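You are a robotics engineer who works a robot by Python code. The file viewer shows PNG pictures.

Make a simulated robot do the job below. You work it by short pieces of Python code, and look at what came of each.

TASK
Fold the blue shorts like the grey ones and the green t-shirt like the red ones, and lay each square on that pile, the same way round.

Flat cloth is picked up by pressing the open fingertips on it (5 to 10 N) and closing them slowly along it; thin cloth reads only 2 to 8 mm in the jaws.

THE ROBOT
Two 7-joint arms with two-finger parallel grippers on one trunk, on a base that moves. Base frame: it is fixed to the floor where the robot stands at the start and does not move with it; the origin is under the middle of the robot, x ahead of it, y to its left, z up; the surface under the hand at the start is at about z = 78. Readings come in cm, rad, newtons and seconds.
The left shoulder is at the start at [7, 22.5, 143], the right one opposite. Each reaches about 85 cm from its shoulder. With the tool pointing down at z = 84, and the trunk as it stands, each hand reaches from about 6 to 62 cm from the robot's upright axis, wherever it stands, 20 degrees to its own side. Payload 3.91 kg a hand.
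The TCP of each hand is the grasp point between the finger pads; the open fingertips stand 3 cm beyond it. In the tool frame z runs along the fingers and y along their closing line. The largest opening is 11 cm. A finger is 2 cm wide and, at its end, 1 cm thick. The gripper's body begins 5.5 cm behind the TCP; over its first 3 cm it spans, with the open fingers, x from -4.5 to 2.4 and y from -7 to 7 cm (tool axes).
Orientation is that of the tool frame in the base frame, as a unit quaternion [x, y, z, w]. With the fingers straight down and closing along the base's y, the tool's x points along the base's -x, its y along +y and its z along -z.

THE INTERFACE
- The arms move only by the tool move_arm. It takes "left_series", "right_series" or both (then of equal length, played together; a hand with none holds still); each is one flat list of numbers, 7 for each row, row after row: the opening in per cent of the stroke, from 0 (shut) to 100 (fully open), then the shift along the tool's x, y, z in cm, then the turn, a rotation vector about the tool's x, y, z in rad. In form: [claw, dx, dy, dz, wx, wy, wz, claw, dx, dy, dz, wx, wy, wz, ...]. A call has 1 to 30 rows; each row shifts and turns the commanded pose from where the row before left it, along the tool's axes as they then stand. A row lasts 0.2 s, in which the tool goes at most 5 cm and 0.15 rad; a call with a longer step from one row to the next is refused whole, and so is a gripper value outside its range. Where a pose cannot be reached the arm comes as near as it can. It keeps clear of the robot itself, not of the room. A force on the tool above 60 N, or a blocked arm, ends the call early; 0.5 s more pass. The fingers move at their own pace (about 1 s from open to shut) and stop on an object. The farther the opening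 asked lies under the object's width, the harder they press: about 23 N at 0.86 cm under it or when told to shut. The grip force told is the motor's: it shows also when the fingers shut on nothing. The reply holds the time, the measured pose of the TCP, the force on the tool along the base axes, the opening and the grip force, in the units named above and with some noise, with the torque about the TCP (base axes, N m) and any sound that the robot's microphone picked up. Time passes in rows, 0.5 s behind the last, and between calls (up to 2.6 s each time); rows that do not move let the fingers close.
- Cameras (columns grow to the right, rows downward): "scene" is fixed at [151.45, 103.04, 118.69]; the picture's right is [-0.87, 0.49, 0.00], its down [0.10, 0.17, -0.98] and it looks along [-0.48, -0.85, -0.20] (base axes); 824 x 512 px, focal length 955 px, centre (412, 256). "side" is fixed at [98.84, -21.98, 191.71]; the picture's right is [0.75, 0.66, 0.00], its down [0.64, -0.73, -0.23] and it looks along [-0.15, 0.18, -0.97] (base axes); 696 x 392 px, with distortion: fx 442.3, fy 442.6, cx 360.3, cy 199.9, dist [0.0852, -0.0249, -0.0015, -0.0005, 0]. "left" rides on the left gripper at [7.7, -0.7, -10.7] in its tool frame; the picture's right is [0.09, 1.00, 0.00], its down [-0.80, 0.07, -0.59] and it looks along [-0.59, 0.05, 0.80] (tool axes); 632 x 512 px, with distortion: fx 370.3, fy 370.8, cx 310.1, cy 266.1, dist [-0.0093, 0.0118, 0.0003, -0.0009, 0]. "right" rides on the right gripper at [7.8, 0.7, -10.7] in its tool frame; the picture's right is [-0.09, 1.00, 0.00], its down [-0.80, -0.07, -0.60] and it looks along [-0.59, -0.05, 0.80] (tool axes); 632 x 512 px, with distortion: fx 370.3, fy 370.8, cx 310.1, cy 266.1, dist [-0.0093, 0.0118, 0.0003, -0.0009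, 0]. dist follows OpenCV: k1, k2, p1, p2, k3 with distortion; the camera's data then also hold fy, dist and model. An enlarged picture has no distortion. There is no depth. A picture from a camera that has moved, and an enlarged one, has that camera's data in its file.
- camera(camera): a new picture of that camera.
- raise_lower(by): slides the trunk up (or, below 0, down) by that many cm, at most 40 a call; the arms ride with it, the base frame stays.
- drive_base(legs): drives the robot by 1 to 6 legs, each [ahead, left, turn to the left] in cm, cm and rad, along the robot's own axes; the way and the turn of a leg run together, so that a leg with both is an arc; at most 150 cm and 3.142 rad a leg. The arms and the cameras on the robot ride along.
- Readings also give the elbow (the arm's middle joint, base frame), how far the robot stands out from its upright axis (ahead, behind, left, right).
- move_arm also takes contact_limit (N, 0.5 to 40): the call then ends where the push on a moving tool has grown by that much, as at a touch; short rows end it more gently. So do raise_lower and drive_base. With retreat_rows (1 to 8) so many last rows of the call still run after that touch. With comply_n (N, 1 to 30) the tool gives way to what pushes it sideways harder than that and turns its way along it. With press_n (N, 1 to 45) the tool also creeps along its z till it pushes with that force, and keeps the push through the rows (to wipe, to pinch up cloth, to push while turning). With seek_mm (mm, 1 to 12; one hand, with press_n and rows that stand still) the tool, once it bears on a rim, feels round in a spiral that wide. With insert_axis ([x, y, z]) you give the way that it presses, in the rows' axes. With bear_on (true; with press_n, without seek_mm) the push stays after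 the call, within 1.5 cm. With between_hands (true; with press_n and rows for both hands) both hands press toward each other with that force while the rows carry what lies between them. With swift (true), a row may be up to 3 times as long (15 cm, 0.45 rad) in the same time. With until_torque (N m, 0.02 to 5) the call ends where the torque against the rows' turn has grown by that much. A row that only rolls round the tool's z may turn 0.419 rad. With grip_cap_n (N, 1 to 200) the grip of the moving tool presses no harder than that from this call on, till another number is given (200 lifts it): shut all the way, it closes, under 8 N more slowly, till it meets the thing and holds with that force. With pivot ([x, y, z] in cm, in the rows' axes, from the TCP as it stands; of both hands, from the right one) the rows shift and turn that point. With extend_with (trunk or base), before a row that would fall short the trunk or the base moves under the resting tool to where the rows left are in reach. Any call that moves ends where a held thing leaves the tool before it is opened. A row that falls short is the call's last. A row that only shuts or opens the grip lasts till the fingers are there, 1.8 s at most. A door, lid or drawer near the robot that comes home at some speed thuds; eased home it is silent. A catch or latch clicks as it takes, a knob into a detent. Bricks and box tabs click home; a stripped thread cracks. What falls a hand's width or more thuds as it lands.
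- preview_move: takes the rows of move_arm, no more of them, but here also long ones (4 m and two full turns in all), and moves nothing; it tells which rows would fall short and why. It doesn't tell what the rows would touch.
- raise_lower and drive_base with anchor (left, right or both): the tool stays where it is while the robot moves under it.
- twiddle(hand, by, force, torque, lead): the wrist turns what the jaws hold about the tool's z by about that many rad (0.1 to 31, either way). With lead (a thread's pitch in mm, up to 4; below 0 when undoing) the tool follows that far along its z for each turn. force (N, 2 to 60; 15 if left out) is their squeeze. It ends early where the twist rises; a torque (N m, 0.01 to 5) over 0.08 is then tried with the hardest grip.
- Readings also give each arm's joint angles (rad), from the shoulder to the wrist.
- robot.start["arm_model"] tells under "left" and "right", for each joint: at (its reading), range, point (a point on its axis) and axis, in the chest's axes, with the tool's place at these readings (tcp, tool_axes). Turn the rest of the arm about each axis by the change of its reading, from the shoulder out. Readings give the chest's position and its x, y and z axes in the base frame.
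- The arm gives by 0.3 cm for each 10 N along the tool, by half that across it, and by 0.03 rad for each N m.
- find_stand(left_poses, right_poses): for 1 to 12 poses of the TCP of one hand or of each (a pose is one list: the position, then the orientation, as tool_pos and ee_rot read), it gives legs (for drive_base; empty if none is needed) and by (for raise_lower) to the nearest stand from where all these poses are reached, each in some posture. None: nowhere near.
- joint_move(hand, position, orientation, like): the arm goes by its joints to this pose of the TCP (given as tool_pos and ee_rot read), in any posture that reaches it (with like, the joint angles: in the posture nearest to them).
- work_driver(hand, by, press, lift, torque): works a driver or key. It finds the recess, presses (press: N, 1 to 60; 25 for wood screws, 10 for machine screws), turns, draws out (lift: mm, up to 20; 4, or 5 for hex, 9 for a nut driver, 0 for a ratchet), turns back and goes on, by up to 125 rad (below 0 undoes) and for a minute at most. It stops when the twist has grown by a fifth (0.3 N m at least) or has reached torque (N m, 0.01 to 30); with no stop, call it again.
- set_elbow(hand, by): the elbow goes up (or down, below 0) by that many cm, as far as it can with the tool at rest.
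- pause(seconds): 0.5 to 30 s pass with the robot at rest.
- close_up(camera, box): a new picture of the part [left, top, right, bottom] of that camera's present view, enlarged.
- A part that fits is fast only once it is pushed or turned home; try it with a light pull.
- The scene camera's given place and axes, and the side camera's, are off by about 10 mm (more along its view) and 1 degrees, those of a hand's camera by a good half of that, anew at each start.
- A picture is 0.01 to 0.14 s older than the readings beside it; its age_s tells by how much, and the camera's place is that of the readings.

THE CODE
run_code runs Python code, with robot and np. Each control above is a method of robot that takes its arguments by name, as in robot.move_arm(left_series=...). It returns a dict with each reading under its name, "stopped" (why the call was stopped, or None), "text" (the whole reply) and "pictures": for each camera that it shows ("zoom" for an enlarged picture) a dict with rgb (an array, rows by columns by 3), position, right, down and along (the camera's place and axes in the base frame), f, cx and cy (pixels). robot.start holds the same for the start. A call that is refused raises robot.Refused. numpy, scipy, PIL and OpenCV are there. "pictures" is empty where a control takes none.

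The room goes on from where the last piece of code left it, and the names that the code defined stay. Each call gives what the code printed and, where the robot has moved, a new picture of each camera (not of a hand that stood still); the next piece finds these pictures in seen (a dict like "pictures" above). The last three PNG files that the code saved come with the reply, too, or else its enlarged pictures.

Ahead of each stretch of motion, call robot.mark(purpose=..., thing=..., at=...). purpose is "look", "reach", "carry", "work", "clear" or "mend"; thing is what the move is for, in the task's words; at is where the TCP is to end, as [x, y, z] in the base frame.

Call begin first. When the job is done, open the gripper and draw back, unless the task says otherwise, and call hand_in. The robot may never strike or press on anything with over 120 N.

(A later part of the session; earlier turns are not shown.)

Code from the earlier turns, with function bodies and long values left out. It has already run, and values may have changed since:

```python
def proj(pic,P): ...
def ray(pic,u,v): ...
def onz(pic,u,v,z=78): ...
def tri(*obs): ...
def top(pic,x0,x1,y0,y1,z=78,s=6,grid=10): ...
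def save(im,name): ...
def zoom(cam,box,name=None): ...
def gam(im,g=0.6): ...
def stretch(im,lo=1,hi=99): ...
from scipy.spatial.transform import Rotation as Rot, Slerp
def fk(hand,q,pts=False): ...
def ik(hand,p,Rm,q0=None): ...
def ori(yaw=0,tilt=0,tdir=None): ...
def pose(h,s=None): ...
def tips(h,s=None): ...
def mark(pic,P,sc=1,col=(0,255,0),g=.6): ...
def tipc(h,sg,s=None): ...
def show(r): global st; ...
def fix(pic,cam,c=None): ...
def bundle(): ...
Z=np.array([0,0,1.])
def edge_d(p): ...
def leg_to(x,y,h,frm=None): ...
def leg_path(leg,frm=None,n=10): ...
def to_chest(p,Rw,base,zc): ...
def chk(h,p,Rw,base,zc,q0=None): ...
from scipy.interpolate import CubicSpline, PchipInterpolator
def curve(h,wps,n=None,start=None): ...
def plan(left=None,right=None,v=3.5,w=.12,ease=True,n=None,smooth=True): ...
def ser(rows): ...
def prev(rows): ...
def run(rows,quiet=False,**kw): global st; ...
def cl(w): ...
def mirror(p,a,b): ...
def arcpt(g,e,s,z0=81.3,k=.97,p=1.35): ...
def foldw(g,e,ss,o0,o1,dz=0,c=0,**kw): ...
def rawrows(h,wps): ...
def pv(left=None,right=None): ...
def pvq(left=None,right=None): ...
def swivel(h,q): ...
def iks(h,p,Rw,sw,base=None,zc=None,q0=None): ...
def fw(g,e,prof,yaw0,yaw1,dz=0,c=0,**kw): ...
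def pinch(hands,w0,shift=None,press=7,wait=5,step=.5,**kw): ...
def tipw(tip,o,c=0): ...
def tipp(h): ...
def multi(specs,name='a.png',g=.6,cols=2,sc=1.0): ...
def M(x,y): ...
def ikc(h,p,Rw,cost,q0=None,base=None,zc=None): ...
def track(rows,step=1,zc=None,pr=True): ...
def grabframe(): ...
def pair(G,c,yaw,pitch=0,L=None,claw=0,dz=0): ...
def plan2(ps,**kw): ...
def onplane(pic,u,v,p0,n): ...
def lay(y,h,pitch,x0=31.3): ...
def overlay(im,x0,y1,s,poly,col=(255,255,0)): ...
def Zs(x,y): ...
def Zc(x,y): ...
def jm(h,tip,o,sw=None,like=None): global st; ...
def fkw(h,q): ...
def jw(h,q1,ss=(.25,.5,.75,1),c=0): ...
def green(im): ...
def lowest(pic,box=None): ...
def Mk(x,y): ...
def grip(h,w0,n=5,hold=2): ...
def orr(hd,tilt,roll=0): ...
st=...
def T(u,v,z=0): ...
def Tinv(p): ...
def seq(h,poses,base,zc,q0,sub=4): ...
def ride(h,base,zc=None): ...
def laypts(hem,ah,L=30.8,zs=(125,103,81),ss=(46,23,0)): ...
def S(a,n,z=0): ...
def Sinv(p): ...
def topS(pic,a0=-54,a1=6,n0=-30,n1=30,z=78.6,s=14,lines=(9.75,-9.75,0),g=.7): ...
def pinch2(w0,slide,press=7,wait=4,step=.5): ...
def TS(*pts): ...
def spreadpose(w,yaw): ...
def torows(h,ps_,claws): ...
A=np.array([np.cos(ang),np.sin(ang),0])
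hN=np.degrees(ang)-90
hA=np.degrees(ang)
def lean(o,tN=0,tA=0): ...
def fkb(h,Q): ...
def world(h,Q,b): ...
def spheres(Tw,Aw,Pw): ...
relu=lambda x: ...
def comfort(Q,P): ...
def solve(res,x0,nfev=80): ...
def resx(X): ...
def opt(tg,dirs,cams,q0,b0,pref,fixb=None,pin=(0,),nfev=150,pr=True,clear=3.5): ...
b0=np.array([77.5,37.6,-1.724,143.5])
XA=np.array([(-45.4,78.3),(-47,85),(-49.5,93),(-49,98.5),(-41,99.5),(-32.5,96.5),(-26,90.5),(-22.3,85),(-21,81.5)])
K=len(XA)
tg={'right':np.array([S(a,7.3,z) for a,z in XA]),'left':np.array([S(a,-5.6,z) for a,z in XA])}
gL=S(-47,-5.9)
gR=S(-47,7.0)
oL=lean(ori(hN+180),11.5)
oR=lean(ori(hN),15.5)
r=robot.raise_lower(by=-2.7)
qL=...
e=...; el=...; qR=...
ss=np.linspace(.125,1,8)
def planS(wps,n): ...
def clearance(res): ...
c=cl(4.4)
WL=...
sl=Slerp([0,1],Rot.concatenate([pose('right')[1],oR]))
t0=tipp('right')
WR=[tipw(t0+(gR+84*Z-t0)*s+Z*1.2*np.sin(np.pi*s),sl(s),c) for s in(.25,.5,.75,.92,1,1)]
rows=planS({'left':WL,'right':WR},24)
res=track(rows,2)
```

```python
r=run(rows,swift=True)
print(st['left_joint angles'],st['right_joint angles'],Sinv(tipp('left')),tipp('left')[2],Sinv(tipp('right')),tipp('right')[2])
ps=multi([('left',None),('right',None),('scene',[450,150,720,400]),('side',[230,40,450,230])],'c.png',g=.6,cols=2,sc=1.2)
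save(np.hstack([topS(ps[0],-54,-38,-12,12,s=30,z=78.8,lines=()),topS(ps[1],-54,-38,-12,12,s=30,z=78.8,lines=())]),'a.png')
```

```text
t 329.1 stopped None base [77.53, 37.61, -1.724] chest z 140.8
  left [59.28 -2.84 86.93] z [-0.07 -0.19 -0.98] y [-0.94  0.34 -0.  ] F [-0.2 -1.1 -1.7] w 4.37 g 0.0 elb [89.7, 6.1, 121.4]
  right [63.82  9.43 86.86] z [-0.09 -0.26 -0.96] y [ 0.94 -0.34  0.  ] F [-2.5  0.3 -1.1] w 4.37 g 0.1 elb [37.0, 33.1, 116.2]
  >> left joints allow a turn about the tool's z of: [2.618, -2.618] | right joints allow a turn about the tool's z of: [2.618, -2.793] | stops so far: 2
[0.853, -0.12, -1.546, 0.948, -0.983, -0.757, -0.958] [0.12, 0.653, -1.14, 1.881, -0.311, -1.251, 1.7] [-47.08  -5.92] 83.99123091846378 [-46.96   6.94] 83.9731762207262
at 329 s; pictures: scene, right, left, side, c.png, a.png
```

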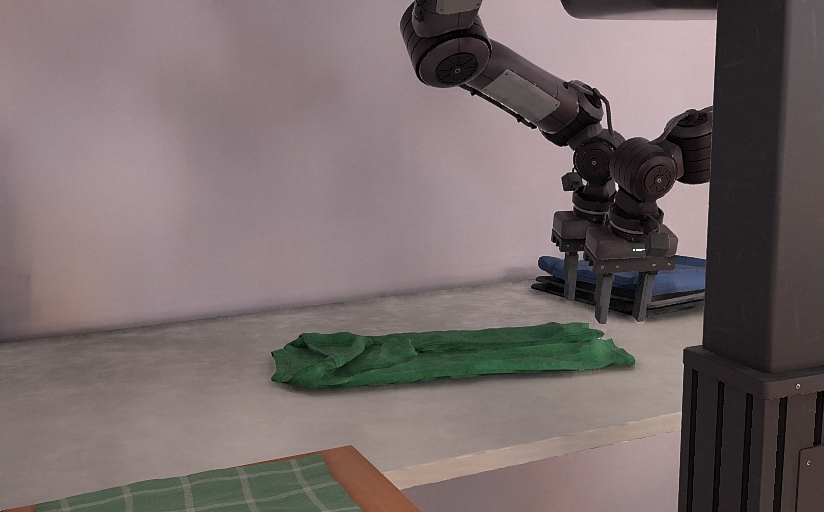

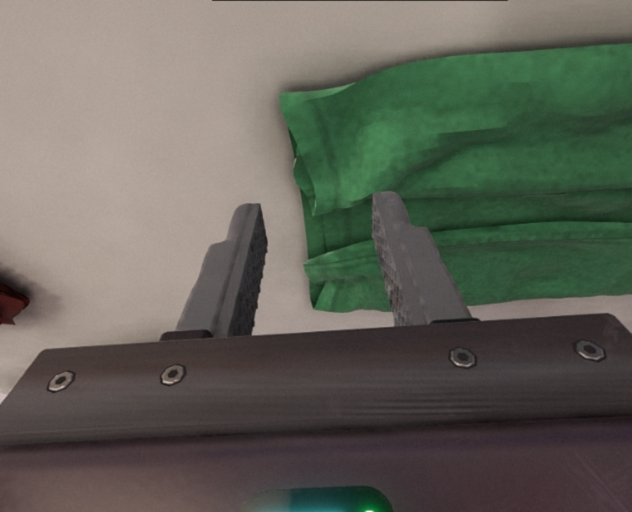

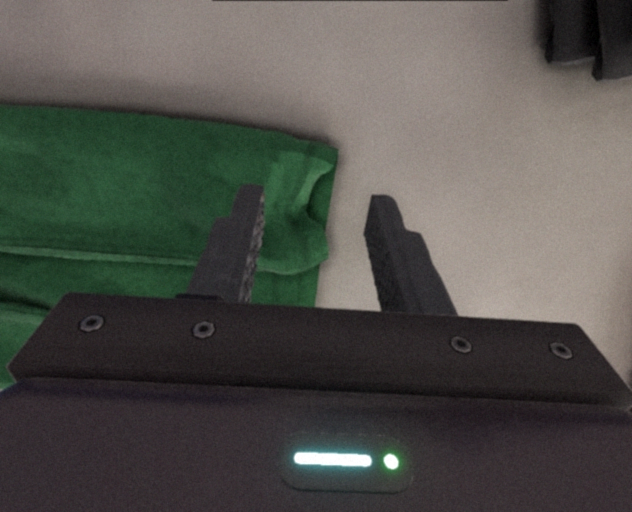

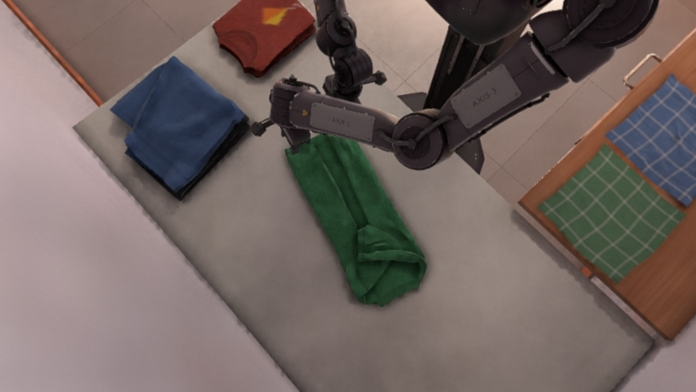

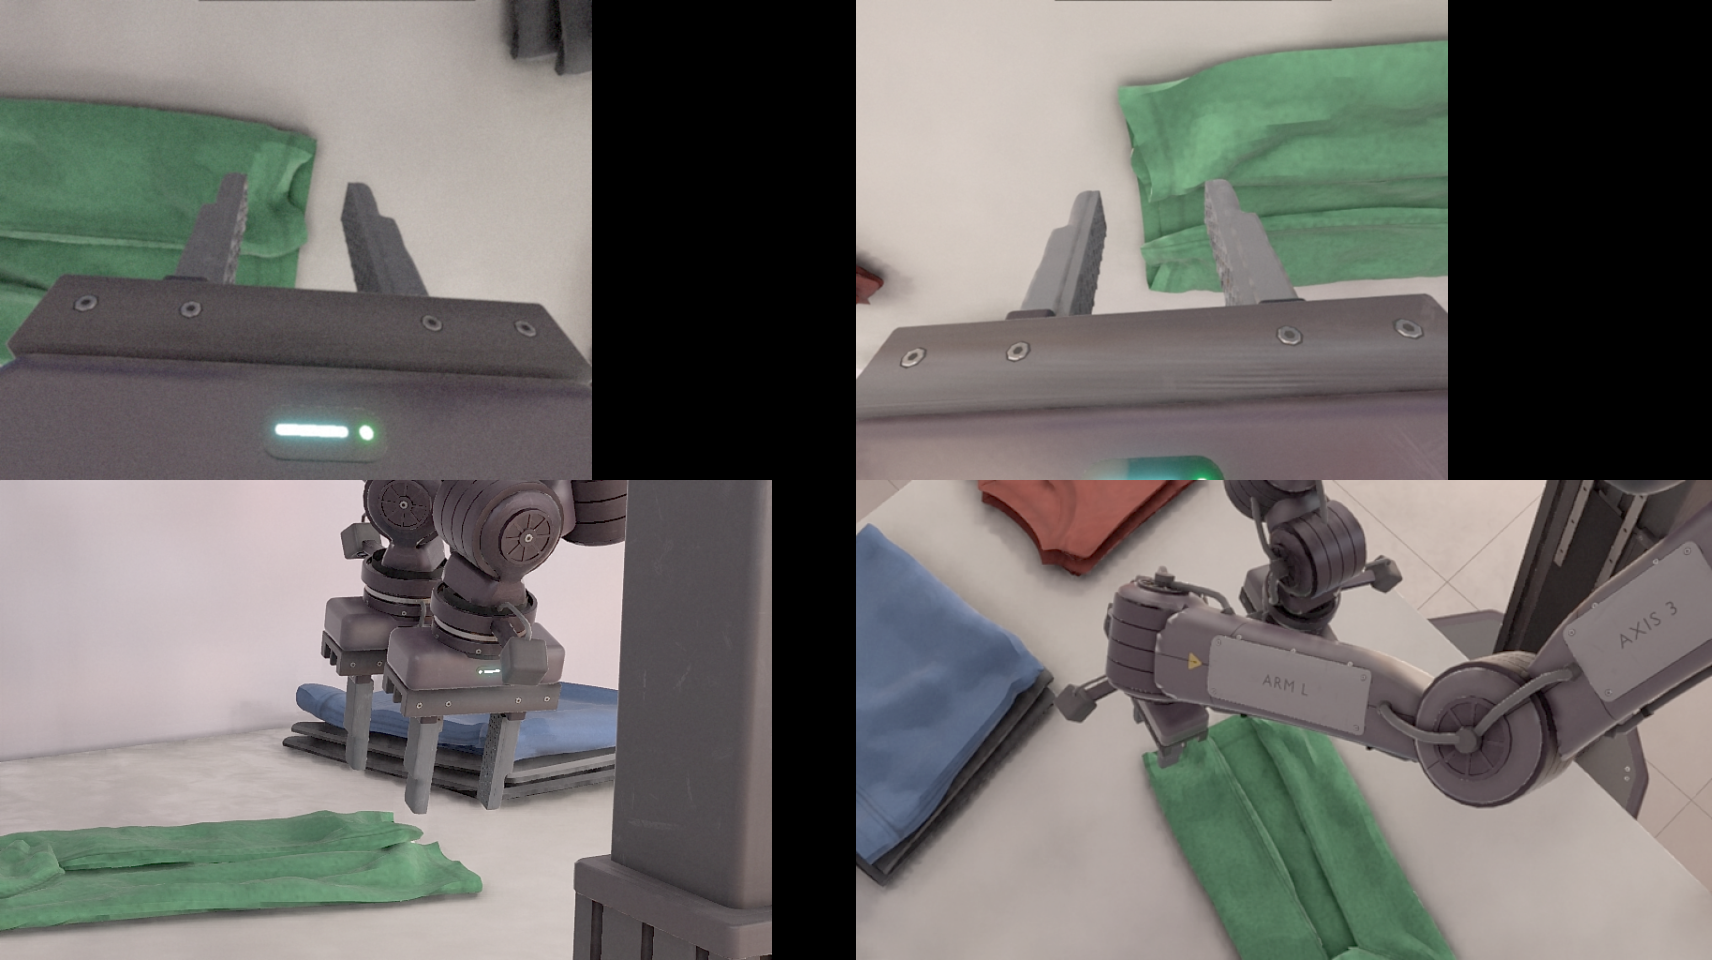

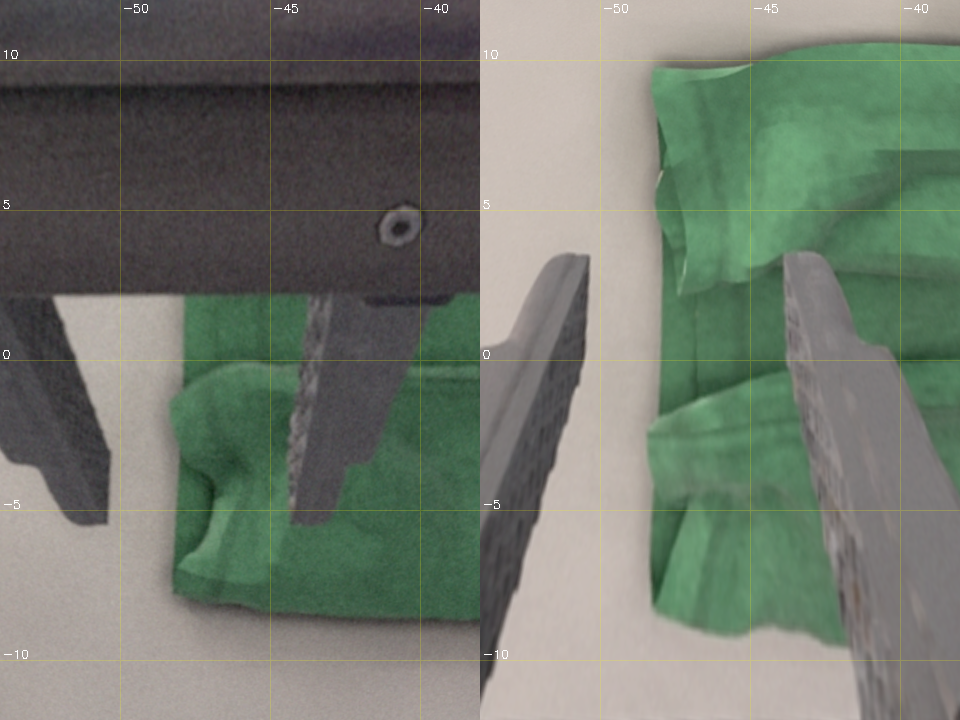

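```python
gL=S(-46.7,-5.9);gR=S(-46.7,7.0)
rows=plan(left=[tipw(gL+79.2*Z,oL,c)],right=[tipw(gR+79.25*Z,oR,c)],v=1.6);pr=prev(rows)
if 'every row' in pr['text']:
    r=run(rows,quiet=True)
    r=pinch2({'left':4.4,'right':4.4},{'left':1.6*A,'right':1.6*A},press=8)
print(st['left_joint angles'],st['right_joint angles'],Sinv(tipp('left')),tipp('left')[2],Sinv(tipp('right')),tipp('right')[2])
ps=multi([('left',[150,60,480,330]),('right',[150,60,480,330]),('scene',[530,290,680,390])],'c.png',g=.6,cols=2,sc=1.2)
```

```text
rows 5 | every row is in reach
t 334.4 stopped None base [77.53, 37.61, -1.724] chest z 140.81
  left [60.68 -3.55 81.49] z [-0.08 -0.19 -0.98] y [-0.94  0.34  0.01] F [-5.   1.9  8.3] w 0.53 g 3.2 elb [89.0, 7.3, 120.4]
  right [65.45  8.56 81.38] z [-0.09 -0.25 -0.96] y [ 0.94 -0.34 -0.  ] F [-5.6  1.   8.4] w 0.71 g 4.0 elb [39.6, 30.7, 114.8]
  >> left joints allow a turn about the tool's z of: [1.745, -2.094] | right joints allow a turn about the tool's z of: [2.618, -2.793] | stops so far: 2
[0.806, -0.148, -1.637, 0.771, -0.791, -0.639, -1.1] [0.197, 0.545, -1.267, 1.649, -0.18, -1.154, 1.655] [-45.56  -6.13] 78.55350938193153 [-45.15   6.69] 78.49084298793446
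at 334 s; pictures: scene, right, left, side, c.png
```

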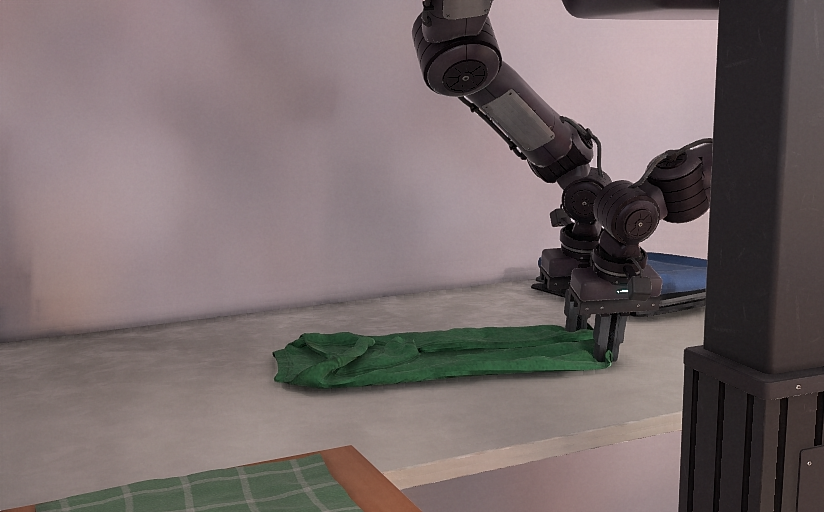

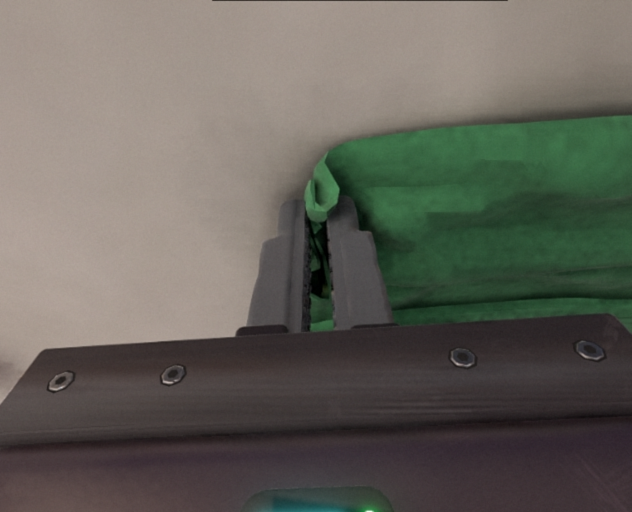

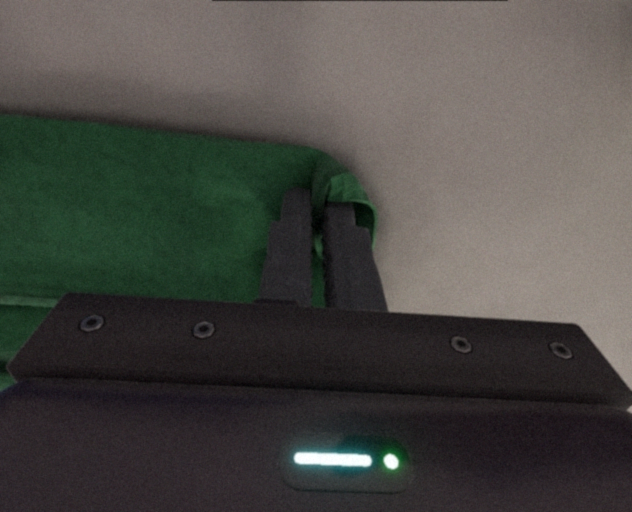

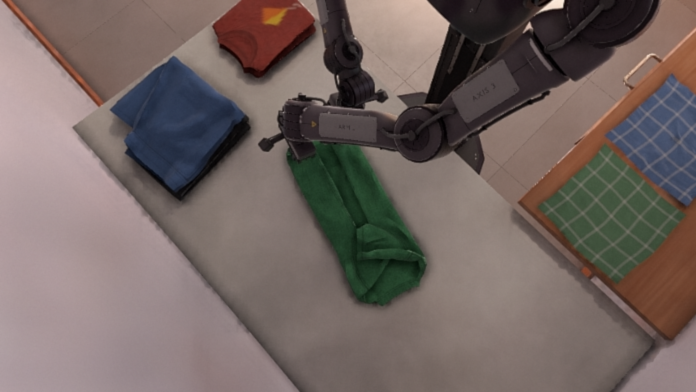

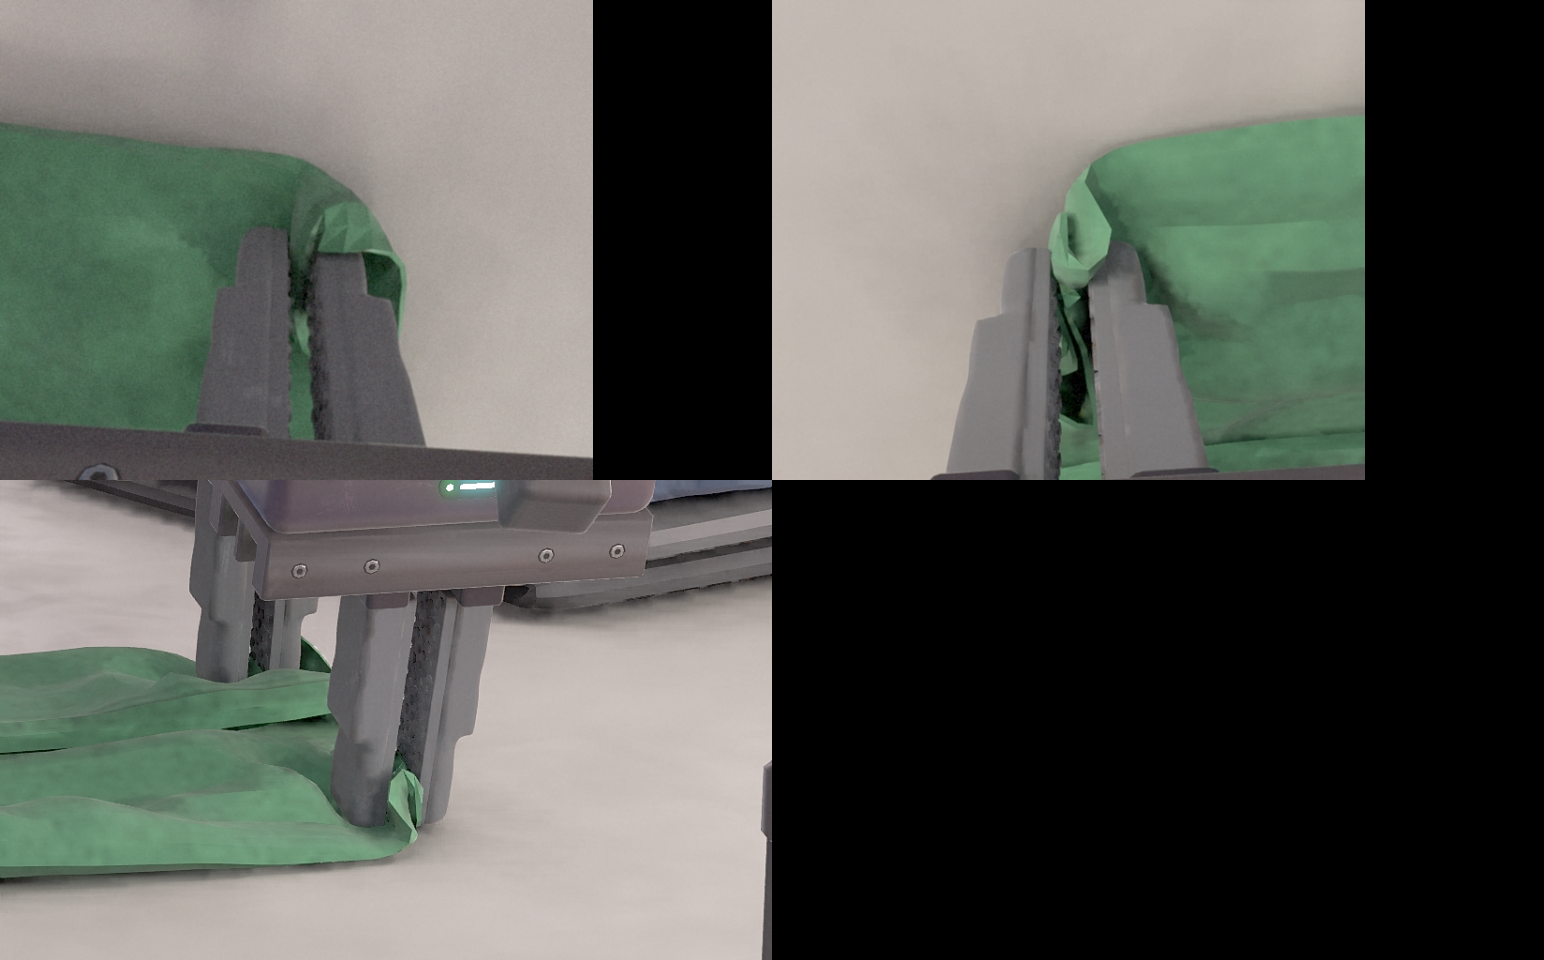

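```python
def pairw(a,z,lL,lR,nL=-6.1,nR=6.8,cw=0,da=0): return tipw(S(a+da,nL,z),lean(ori(hN+180),*lL),cw),tipw(S(a,nR,z),lean(ori(hN),*lR),cw)
Wp=[pairw(-45.8,81.5,(9,-3),(15,1),da=-.2),pairw(-47,86,(6,-9),(15,3),da=-.2)]
rows=plan(left=[w[0] for w in Wp],right=[w[1] for w in Wp],v=2);pr=prev(rows);res=track(rows,2);print(clearance(res))
robot.mark(purpose='work',thing='lower half of the green t-shirt',at=[float(x) for x in S(-21,-6,84.5)])
if 'every row' in pr['text']: r=run(rows)
ps=multi([('left',None),('right',None),('scene',[480,220,700,400]),('side',[230,60,450,250])],'c.png',g=.6,cols=2,sc=1.2)
```

```text
rows 6 | every row is in reach
left q4 [0.76 0.86 0.95] 
  q5 [-0.82 -0.93 -1.01] 
  q6 [-0.62 -0.61 -0.58] 
  q7 [-1.1  -1.05 -1.01] 
  elbF [28. 29. 30.] elbL [16. 17. 19.] err 0.0 min elbow z 120.7
right q4 [1.68 1.8  1.92] 
  q5 [-0.21 -0.3  -0.39] 
  q6 [-1.16 -1.2  -1.23] 
  q7 [1.66 1.67 1.69] 
  elbF [12. 11.  9.] elbL [37. 38. 39.] err 0.0 min elbow z 115.0
[3.5 4.  4.2 4.5 4.7 4.8]
t 336.1 stopped None base [77.53, 37.61, -1.724] chest z 140.8
  left [59.81 -3.48 88.49] z [-0.17 -0.04 -0.98] y [-0.93  0.33  0.15] F [-0.7  0.5 -1.1] w 0.34 g 22.9 elb [92.1, 4.9, 121.8]
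  right [63.59  9.26 88.57] z [-0.04 -0.25 -0.97] y [ 0.94 -0.34  0.05] F [-2.3  1.2 -3.1] w 0.37 g 23.1 elb [37.2, 35.4, 116.1]
  >> left joints allow a turn about the tool's z of: [2.967, -2.618] | right joints allow a turn about the tool's z of: [3.316, -6.283] | stops so far: 2
at 336 s; pictures: scene, right, left, side, c.png
```

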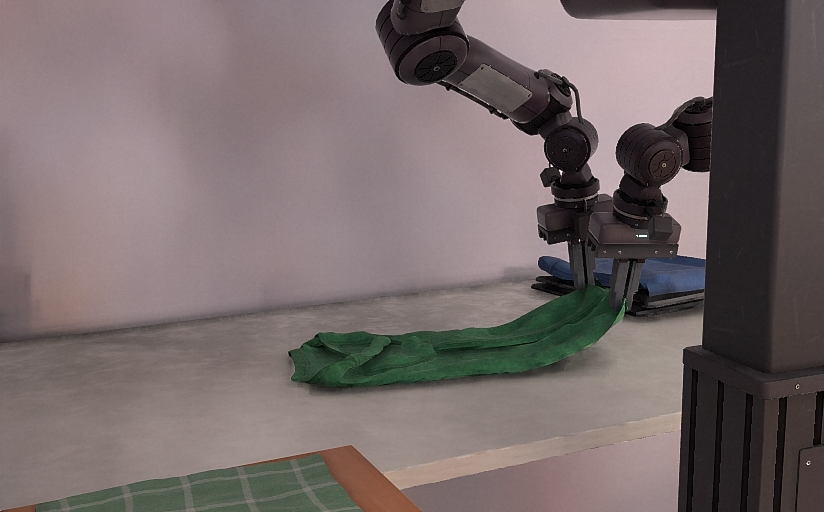

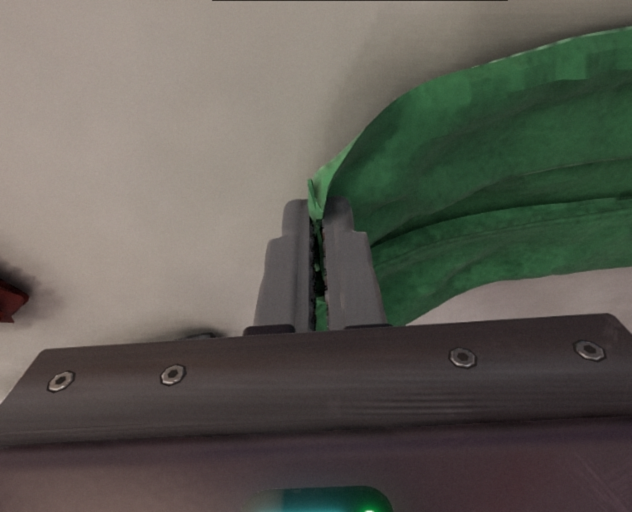

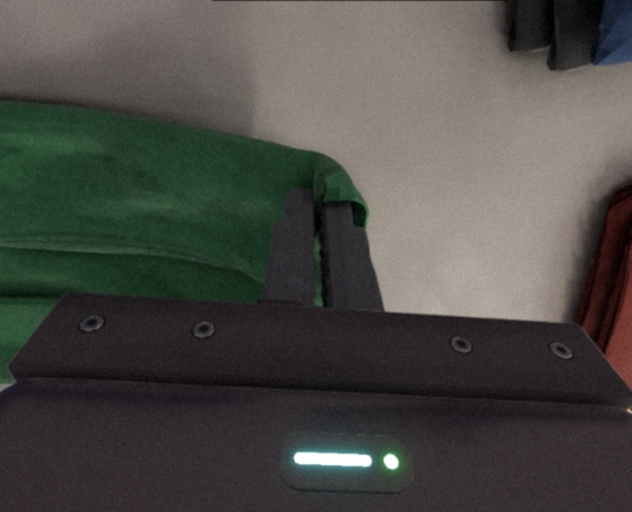

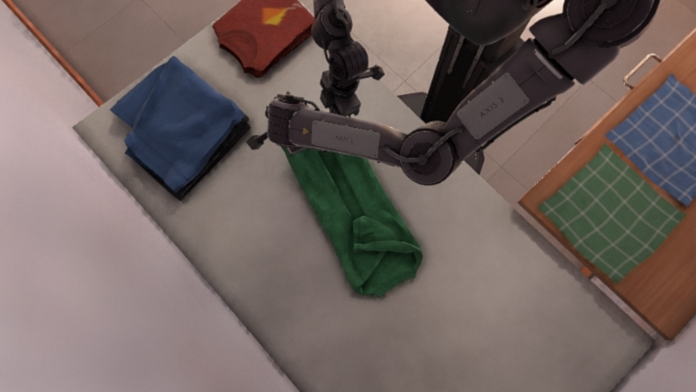

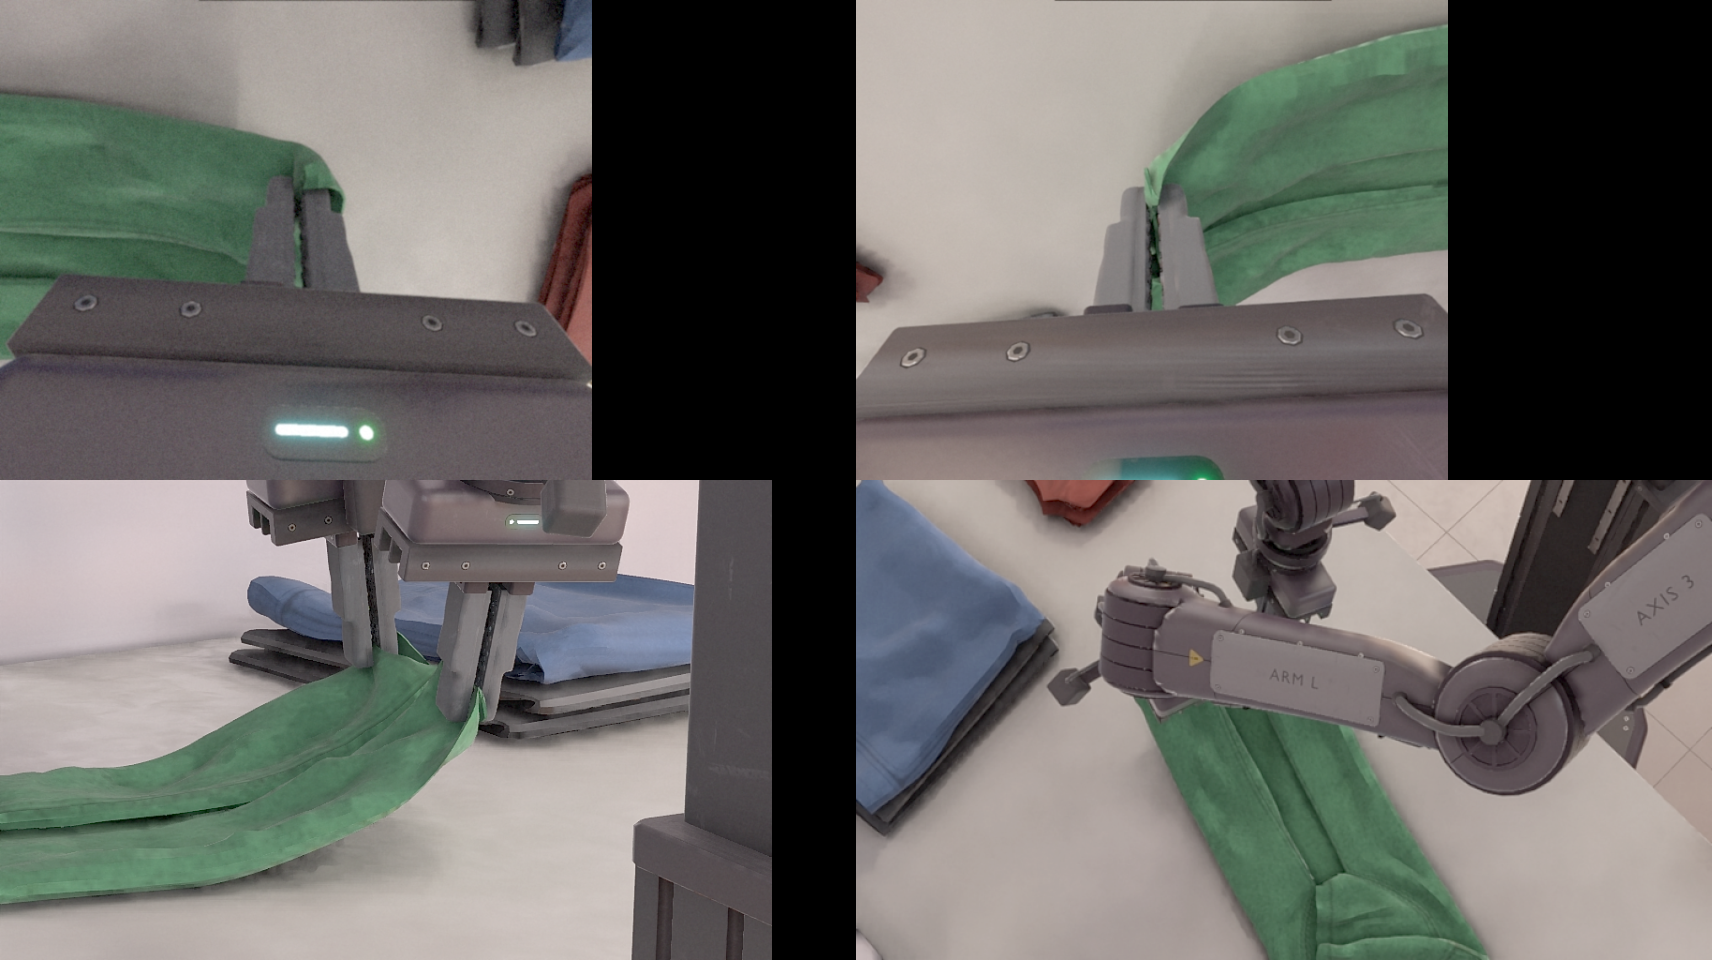

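```python
Wp=[pairw(-49.5,93,(3,-16),(19,5)),pairw(-49,98.3,(2,-21),(24,8))]
rows=plan(left=[w[0] for w in Wp],right=[w[1] for w in Wp],v=2.4);pr=prev(rows);res=track(rows,2);print(clearance(res))
if 'every row' in pr['text']: r=run(rows)
print(st['left_joint angles'],st['right_joint angles'])
ps=multi([('left',None),('right',None),('scene',[330,170,700,420]),('side',[230,60,450,300])],'c.png',g=.6,cols=2,sc=1.2)
save(topS(ps[3],-54,4,-15,20,s=22,z=79,lines=(-9.75,0,9.75)),'a.png')
```

```text
rows 7 | every row is in reach
left q4 [0.98 1.06 1.17 1.26] 
  q5 [-1.05 -1.14 -1.23 -1.29] 
  q6 [-0.56 -0.53 -0.48 -0.45] 
  q7 [-0.99 -0.93 -0.87 -0.83] 
  elbF [30. 31. 31. 32.] elbL [19. 19. 21. 23.] err 0.0 min elbow z 122.2
right q4 [1.98 2.14 2.28 2.38] 
  q5 [-0.42 -0.46 -0.45 -0.41] 
  q6 [-1.24 -1.26 -1.3  -1.33] 
  q7 [1.68 1.71 1.74 1.78] 
  elbF [8. 6. 6. 7.] elbL [40. 42. 44. 45.] err 0.0 min elbow z 116.4
[4.8 5.2 5.6 6.  6.4 6.9 7.2]
t 338.8 stopped None base [77.53, 37.61, -1.724] chest z 140.79
  left [ 58.23  -3.23 101.12] z [-0.35  0.09 -0.93] y [-0.88  0.32  0.36] F [ 0.2  1.4 -1.4] w 0.34 g 22.8 elb [95.4, 2.6, 123.9]
  right [ 61.57  10.53 101.02] z [-0.02 -0.43 -0.9 ] y [ 0.93 -0.34  0.14] F [-1.5  1.1 -1.5] w 0.37 g 22.9 elb [31.4, 36.9, 121.5]
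  >> left joints allow a turn about the tool's z of: [3.142, -4.014] | right joints allow a turn about the tool's z of: [2.967, -6.283] | stops so far: 2
[0.949, 0.082, -1.23, 1.306, -1.293, -0.457, -0.805] [-0.009, 0.925, -0.944, 2.393, -0.368, -1.332, 1.806]
at 339 s; pictures: scene, right, left, side, c.png, a.png
```

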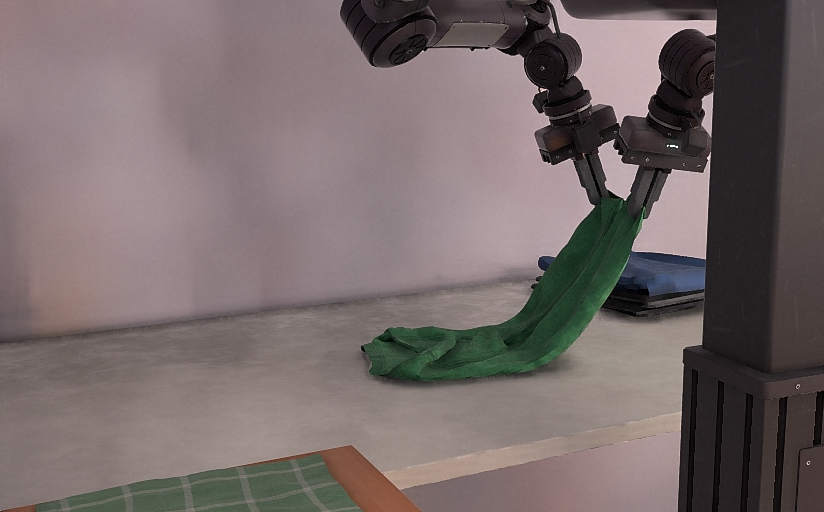

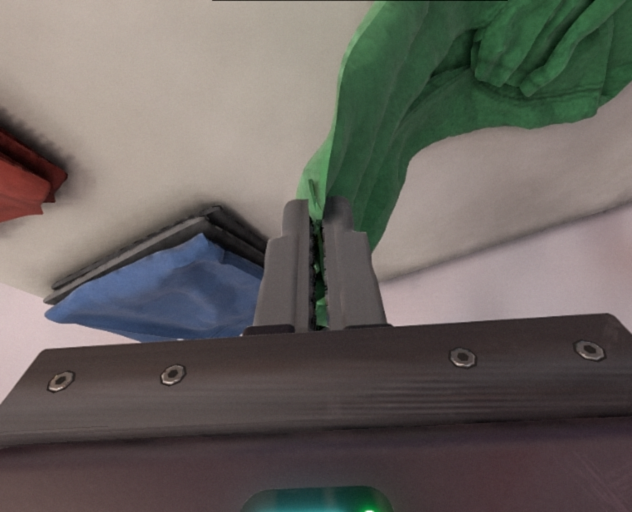

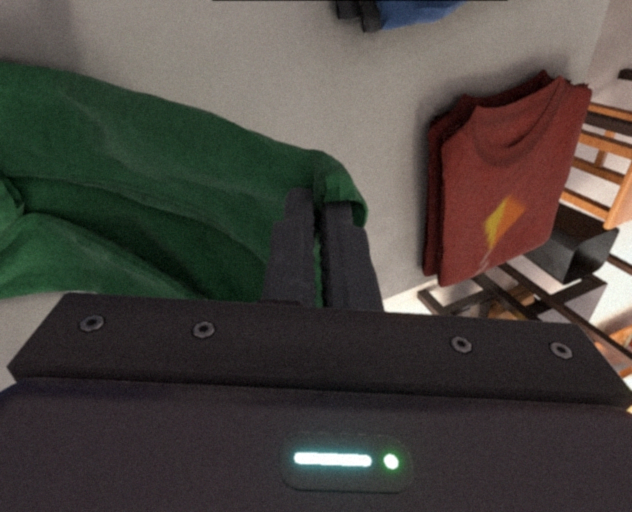

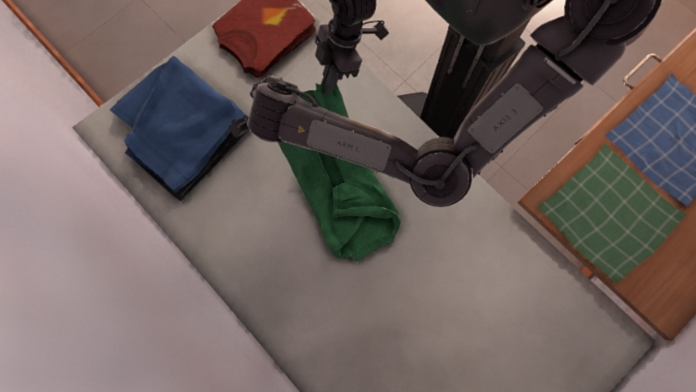

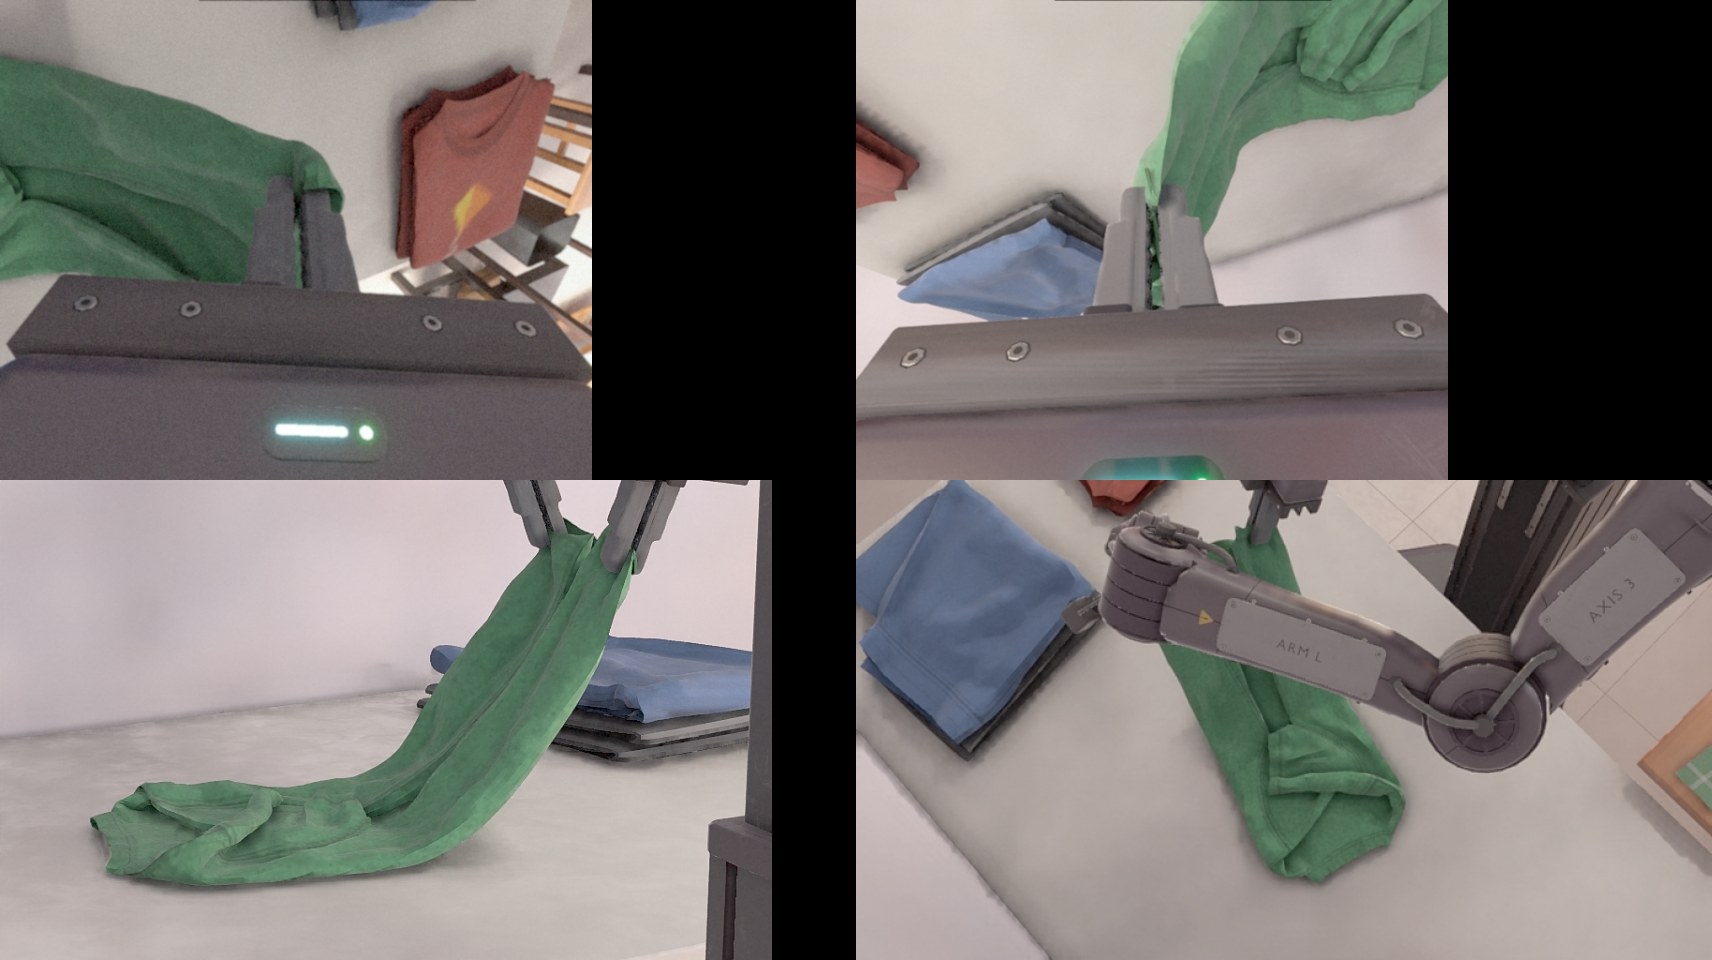

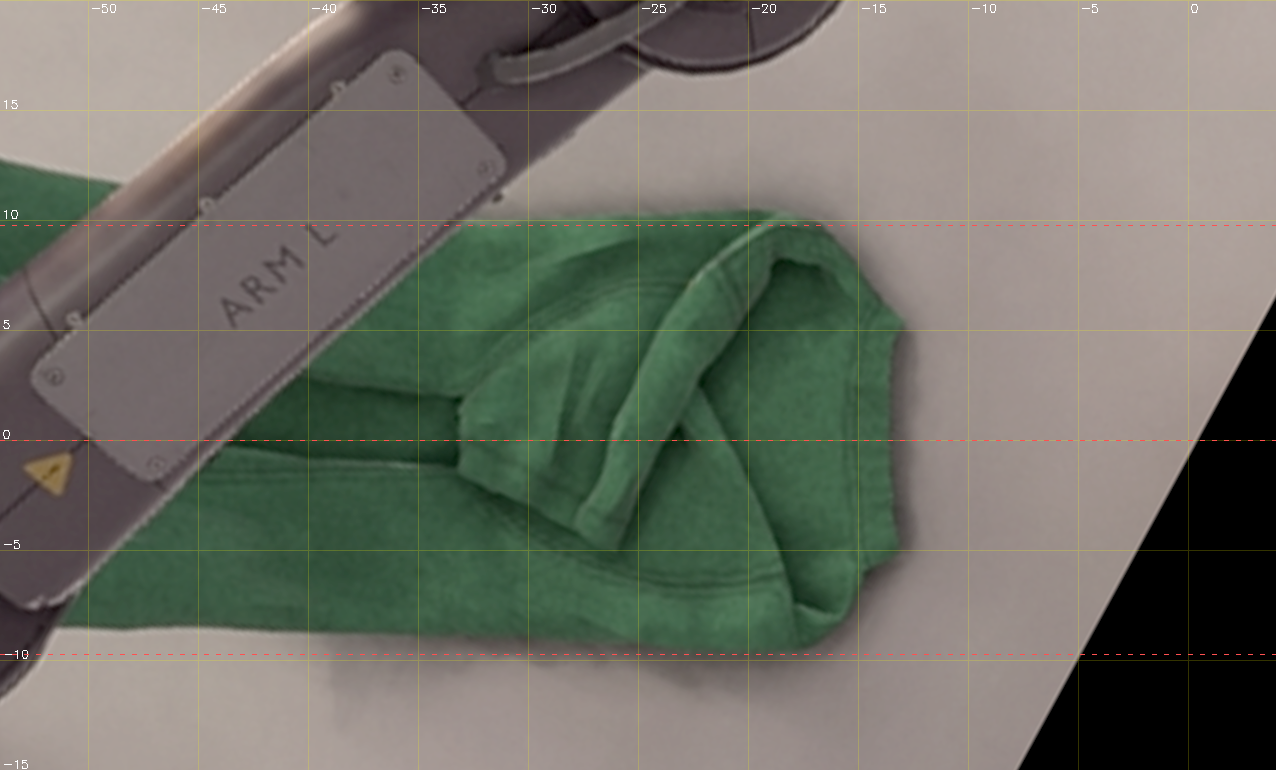

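```python
Wp=[pairw(-43.5,99.6,(1,-21),(24,12)),pairw(-37,99.5,(0,-20),(22,15)),pairw(-29.5,96.7,(-1,-19),(18,15)),pairw(-23.6,91.3,(-1,-18),(14,10)),pairw(-20.2,85.8,(1,-18),(12,7))]
rows=plan(left=[w[0] for w in Wp],right=[w[1] for w in Wp],v=2.6);pr=prev(rows);res=track(rows,2);print(clearance(res))
if 'every row' in pr['text']: r=run(rows)
print(st['left_joint angles'],st['right_joint angles'])
ps=multi([('left',None),('right',None),('scene',[330,240,600,420]),('side',[260,120,450,300])],'c.png',g=.6,cols=2,sc=1.2)
save(topS(ps[3],-44,-6,-15,18,s=26,z=79.5,lines=(-9.75,0,9.75)),'a.png')
```

```text
rows 16 | every row is in reach
left q4 [1.29 1.37 1.42 1.43 1.4  1.34 1.25 1.15] 
  q5 [-1.31 -1.37 -1.4  -1.41 -1.39 -1.34 -1.26 -1.16] 
  q6 [-0.43 -0.39 -0.35 -0.31 -0.28 -0.26 -0.24 -0.21] 
  q7 [-0.82 -0.84 -0.88 -0.95 -1.05 -1.17 -1.29 -1.41] 
  elbF [32. 32. 31. 30. 29. 28. 27. 27.] elbL [24. 27. 30. 33. 35. 36. 37. 37.] err 0.0 min elbow z 123.3
right q4 [2.38 2.33 2.24 2.12 1.95 1.75 1.53 1.29] 
  q5 [-0.39 -0.39 -0.39 -0.4  -0.39 -0.38 -0.36 -0.32] 
  q6 [-1.34 -1.4  -1.43 -1.46 -1.45 -1.44 -1.4  -1.32] 
  q7 [1.76 1.76 1.74 1.72 1.72 1.7  1.7  1.69] 
  elbF [ 7.  8. 10. 11. 12. 14. 16. 17.] elbL [44. 41. 37. 33. 29. 25. 21. 18.] err 0.0 min elbow z 111.8
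[7.3 7.3 7.4 7.3 7.2 7.1 6.9 6.8 6.6 6.4 6.3 6.  5.8 5.5 5.2 5.1]
t 343.8 stopped None base [77.53, 37.61, -1.724] chest z 140.81
  left [ 85.41 -12.98  88.67] z [-0.29  0.09 -0.95] y [-0.89  0.33  0.3 ] F [-0.3  1.8  1. ] w 0.34 g 23.0 elb [110.9, 3.7, 126.5]
  right [88.69  0.23 88.59] z [ 0.04 -0.24 -0.97] y [ 0.93 -0.33  0.12] F [-1.6  1.2 -2.1] w 0.37 g 23.3 elb [57.2, 21.6, 113.7]
  >> left joints allow a turn about the tool's z of: [2.269, -5.411] | right joints allow a turn about the tool's z of: [0.698, -3.142] | stops so far: 2
[0.972, 0.616, -1.503, 1.213, -1.004, -0.056, -1.283] [0.394, -0.101, -1.21, 1.227, -0.501, -1.267, 1.908]
at 344 s; pictures: scene, right, left, side, c.png, a.png
```

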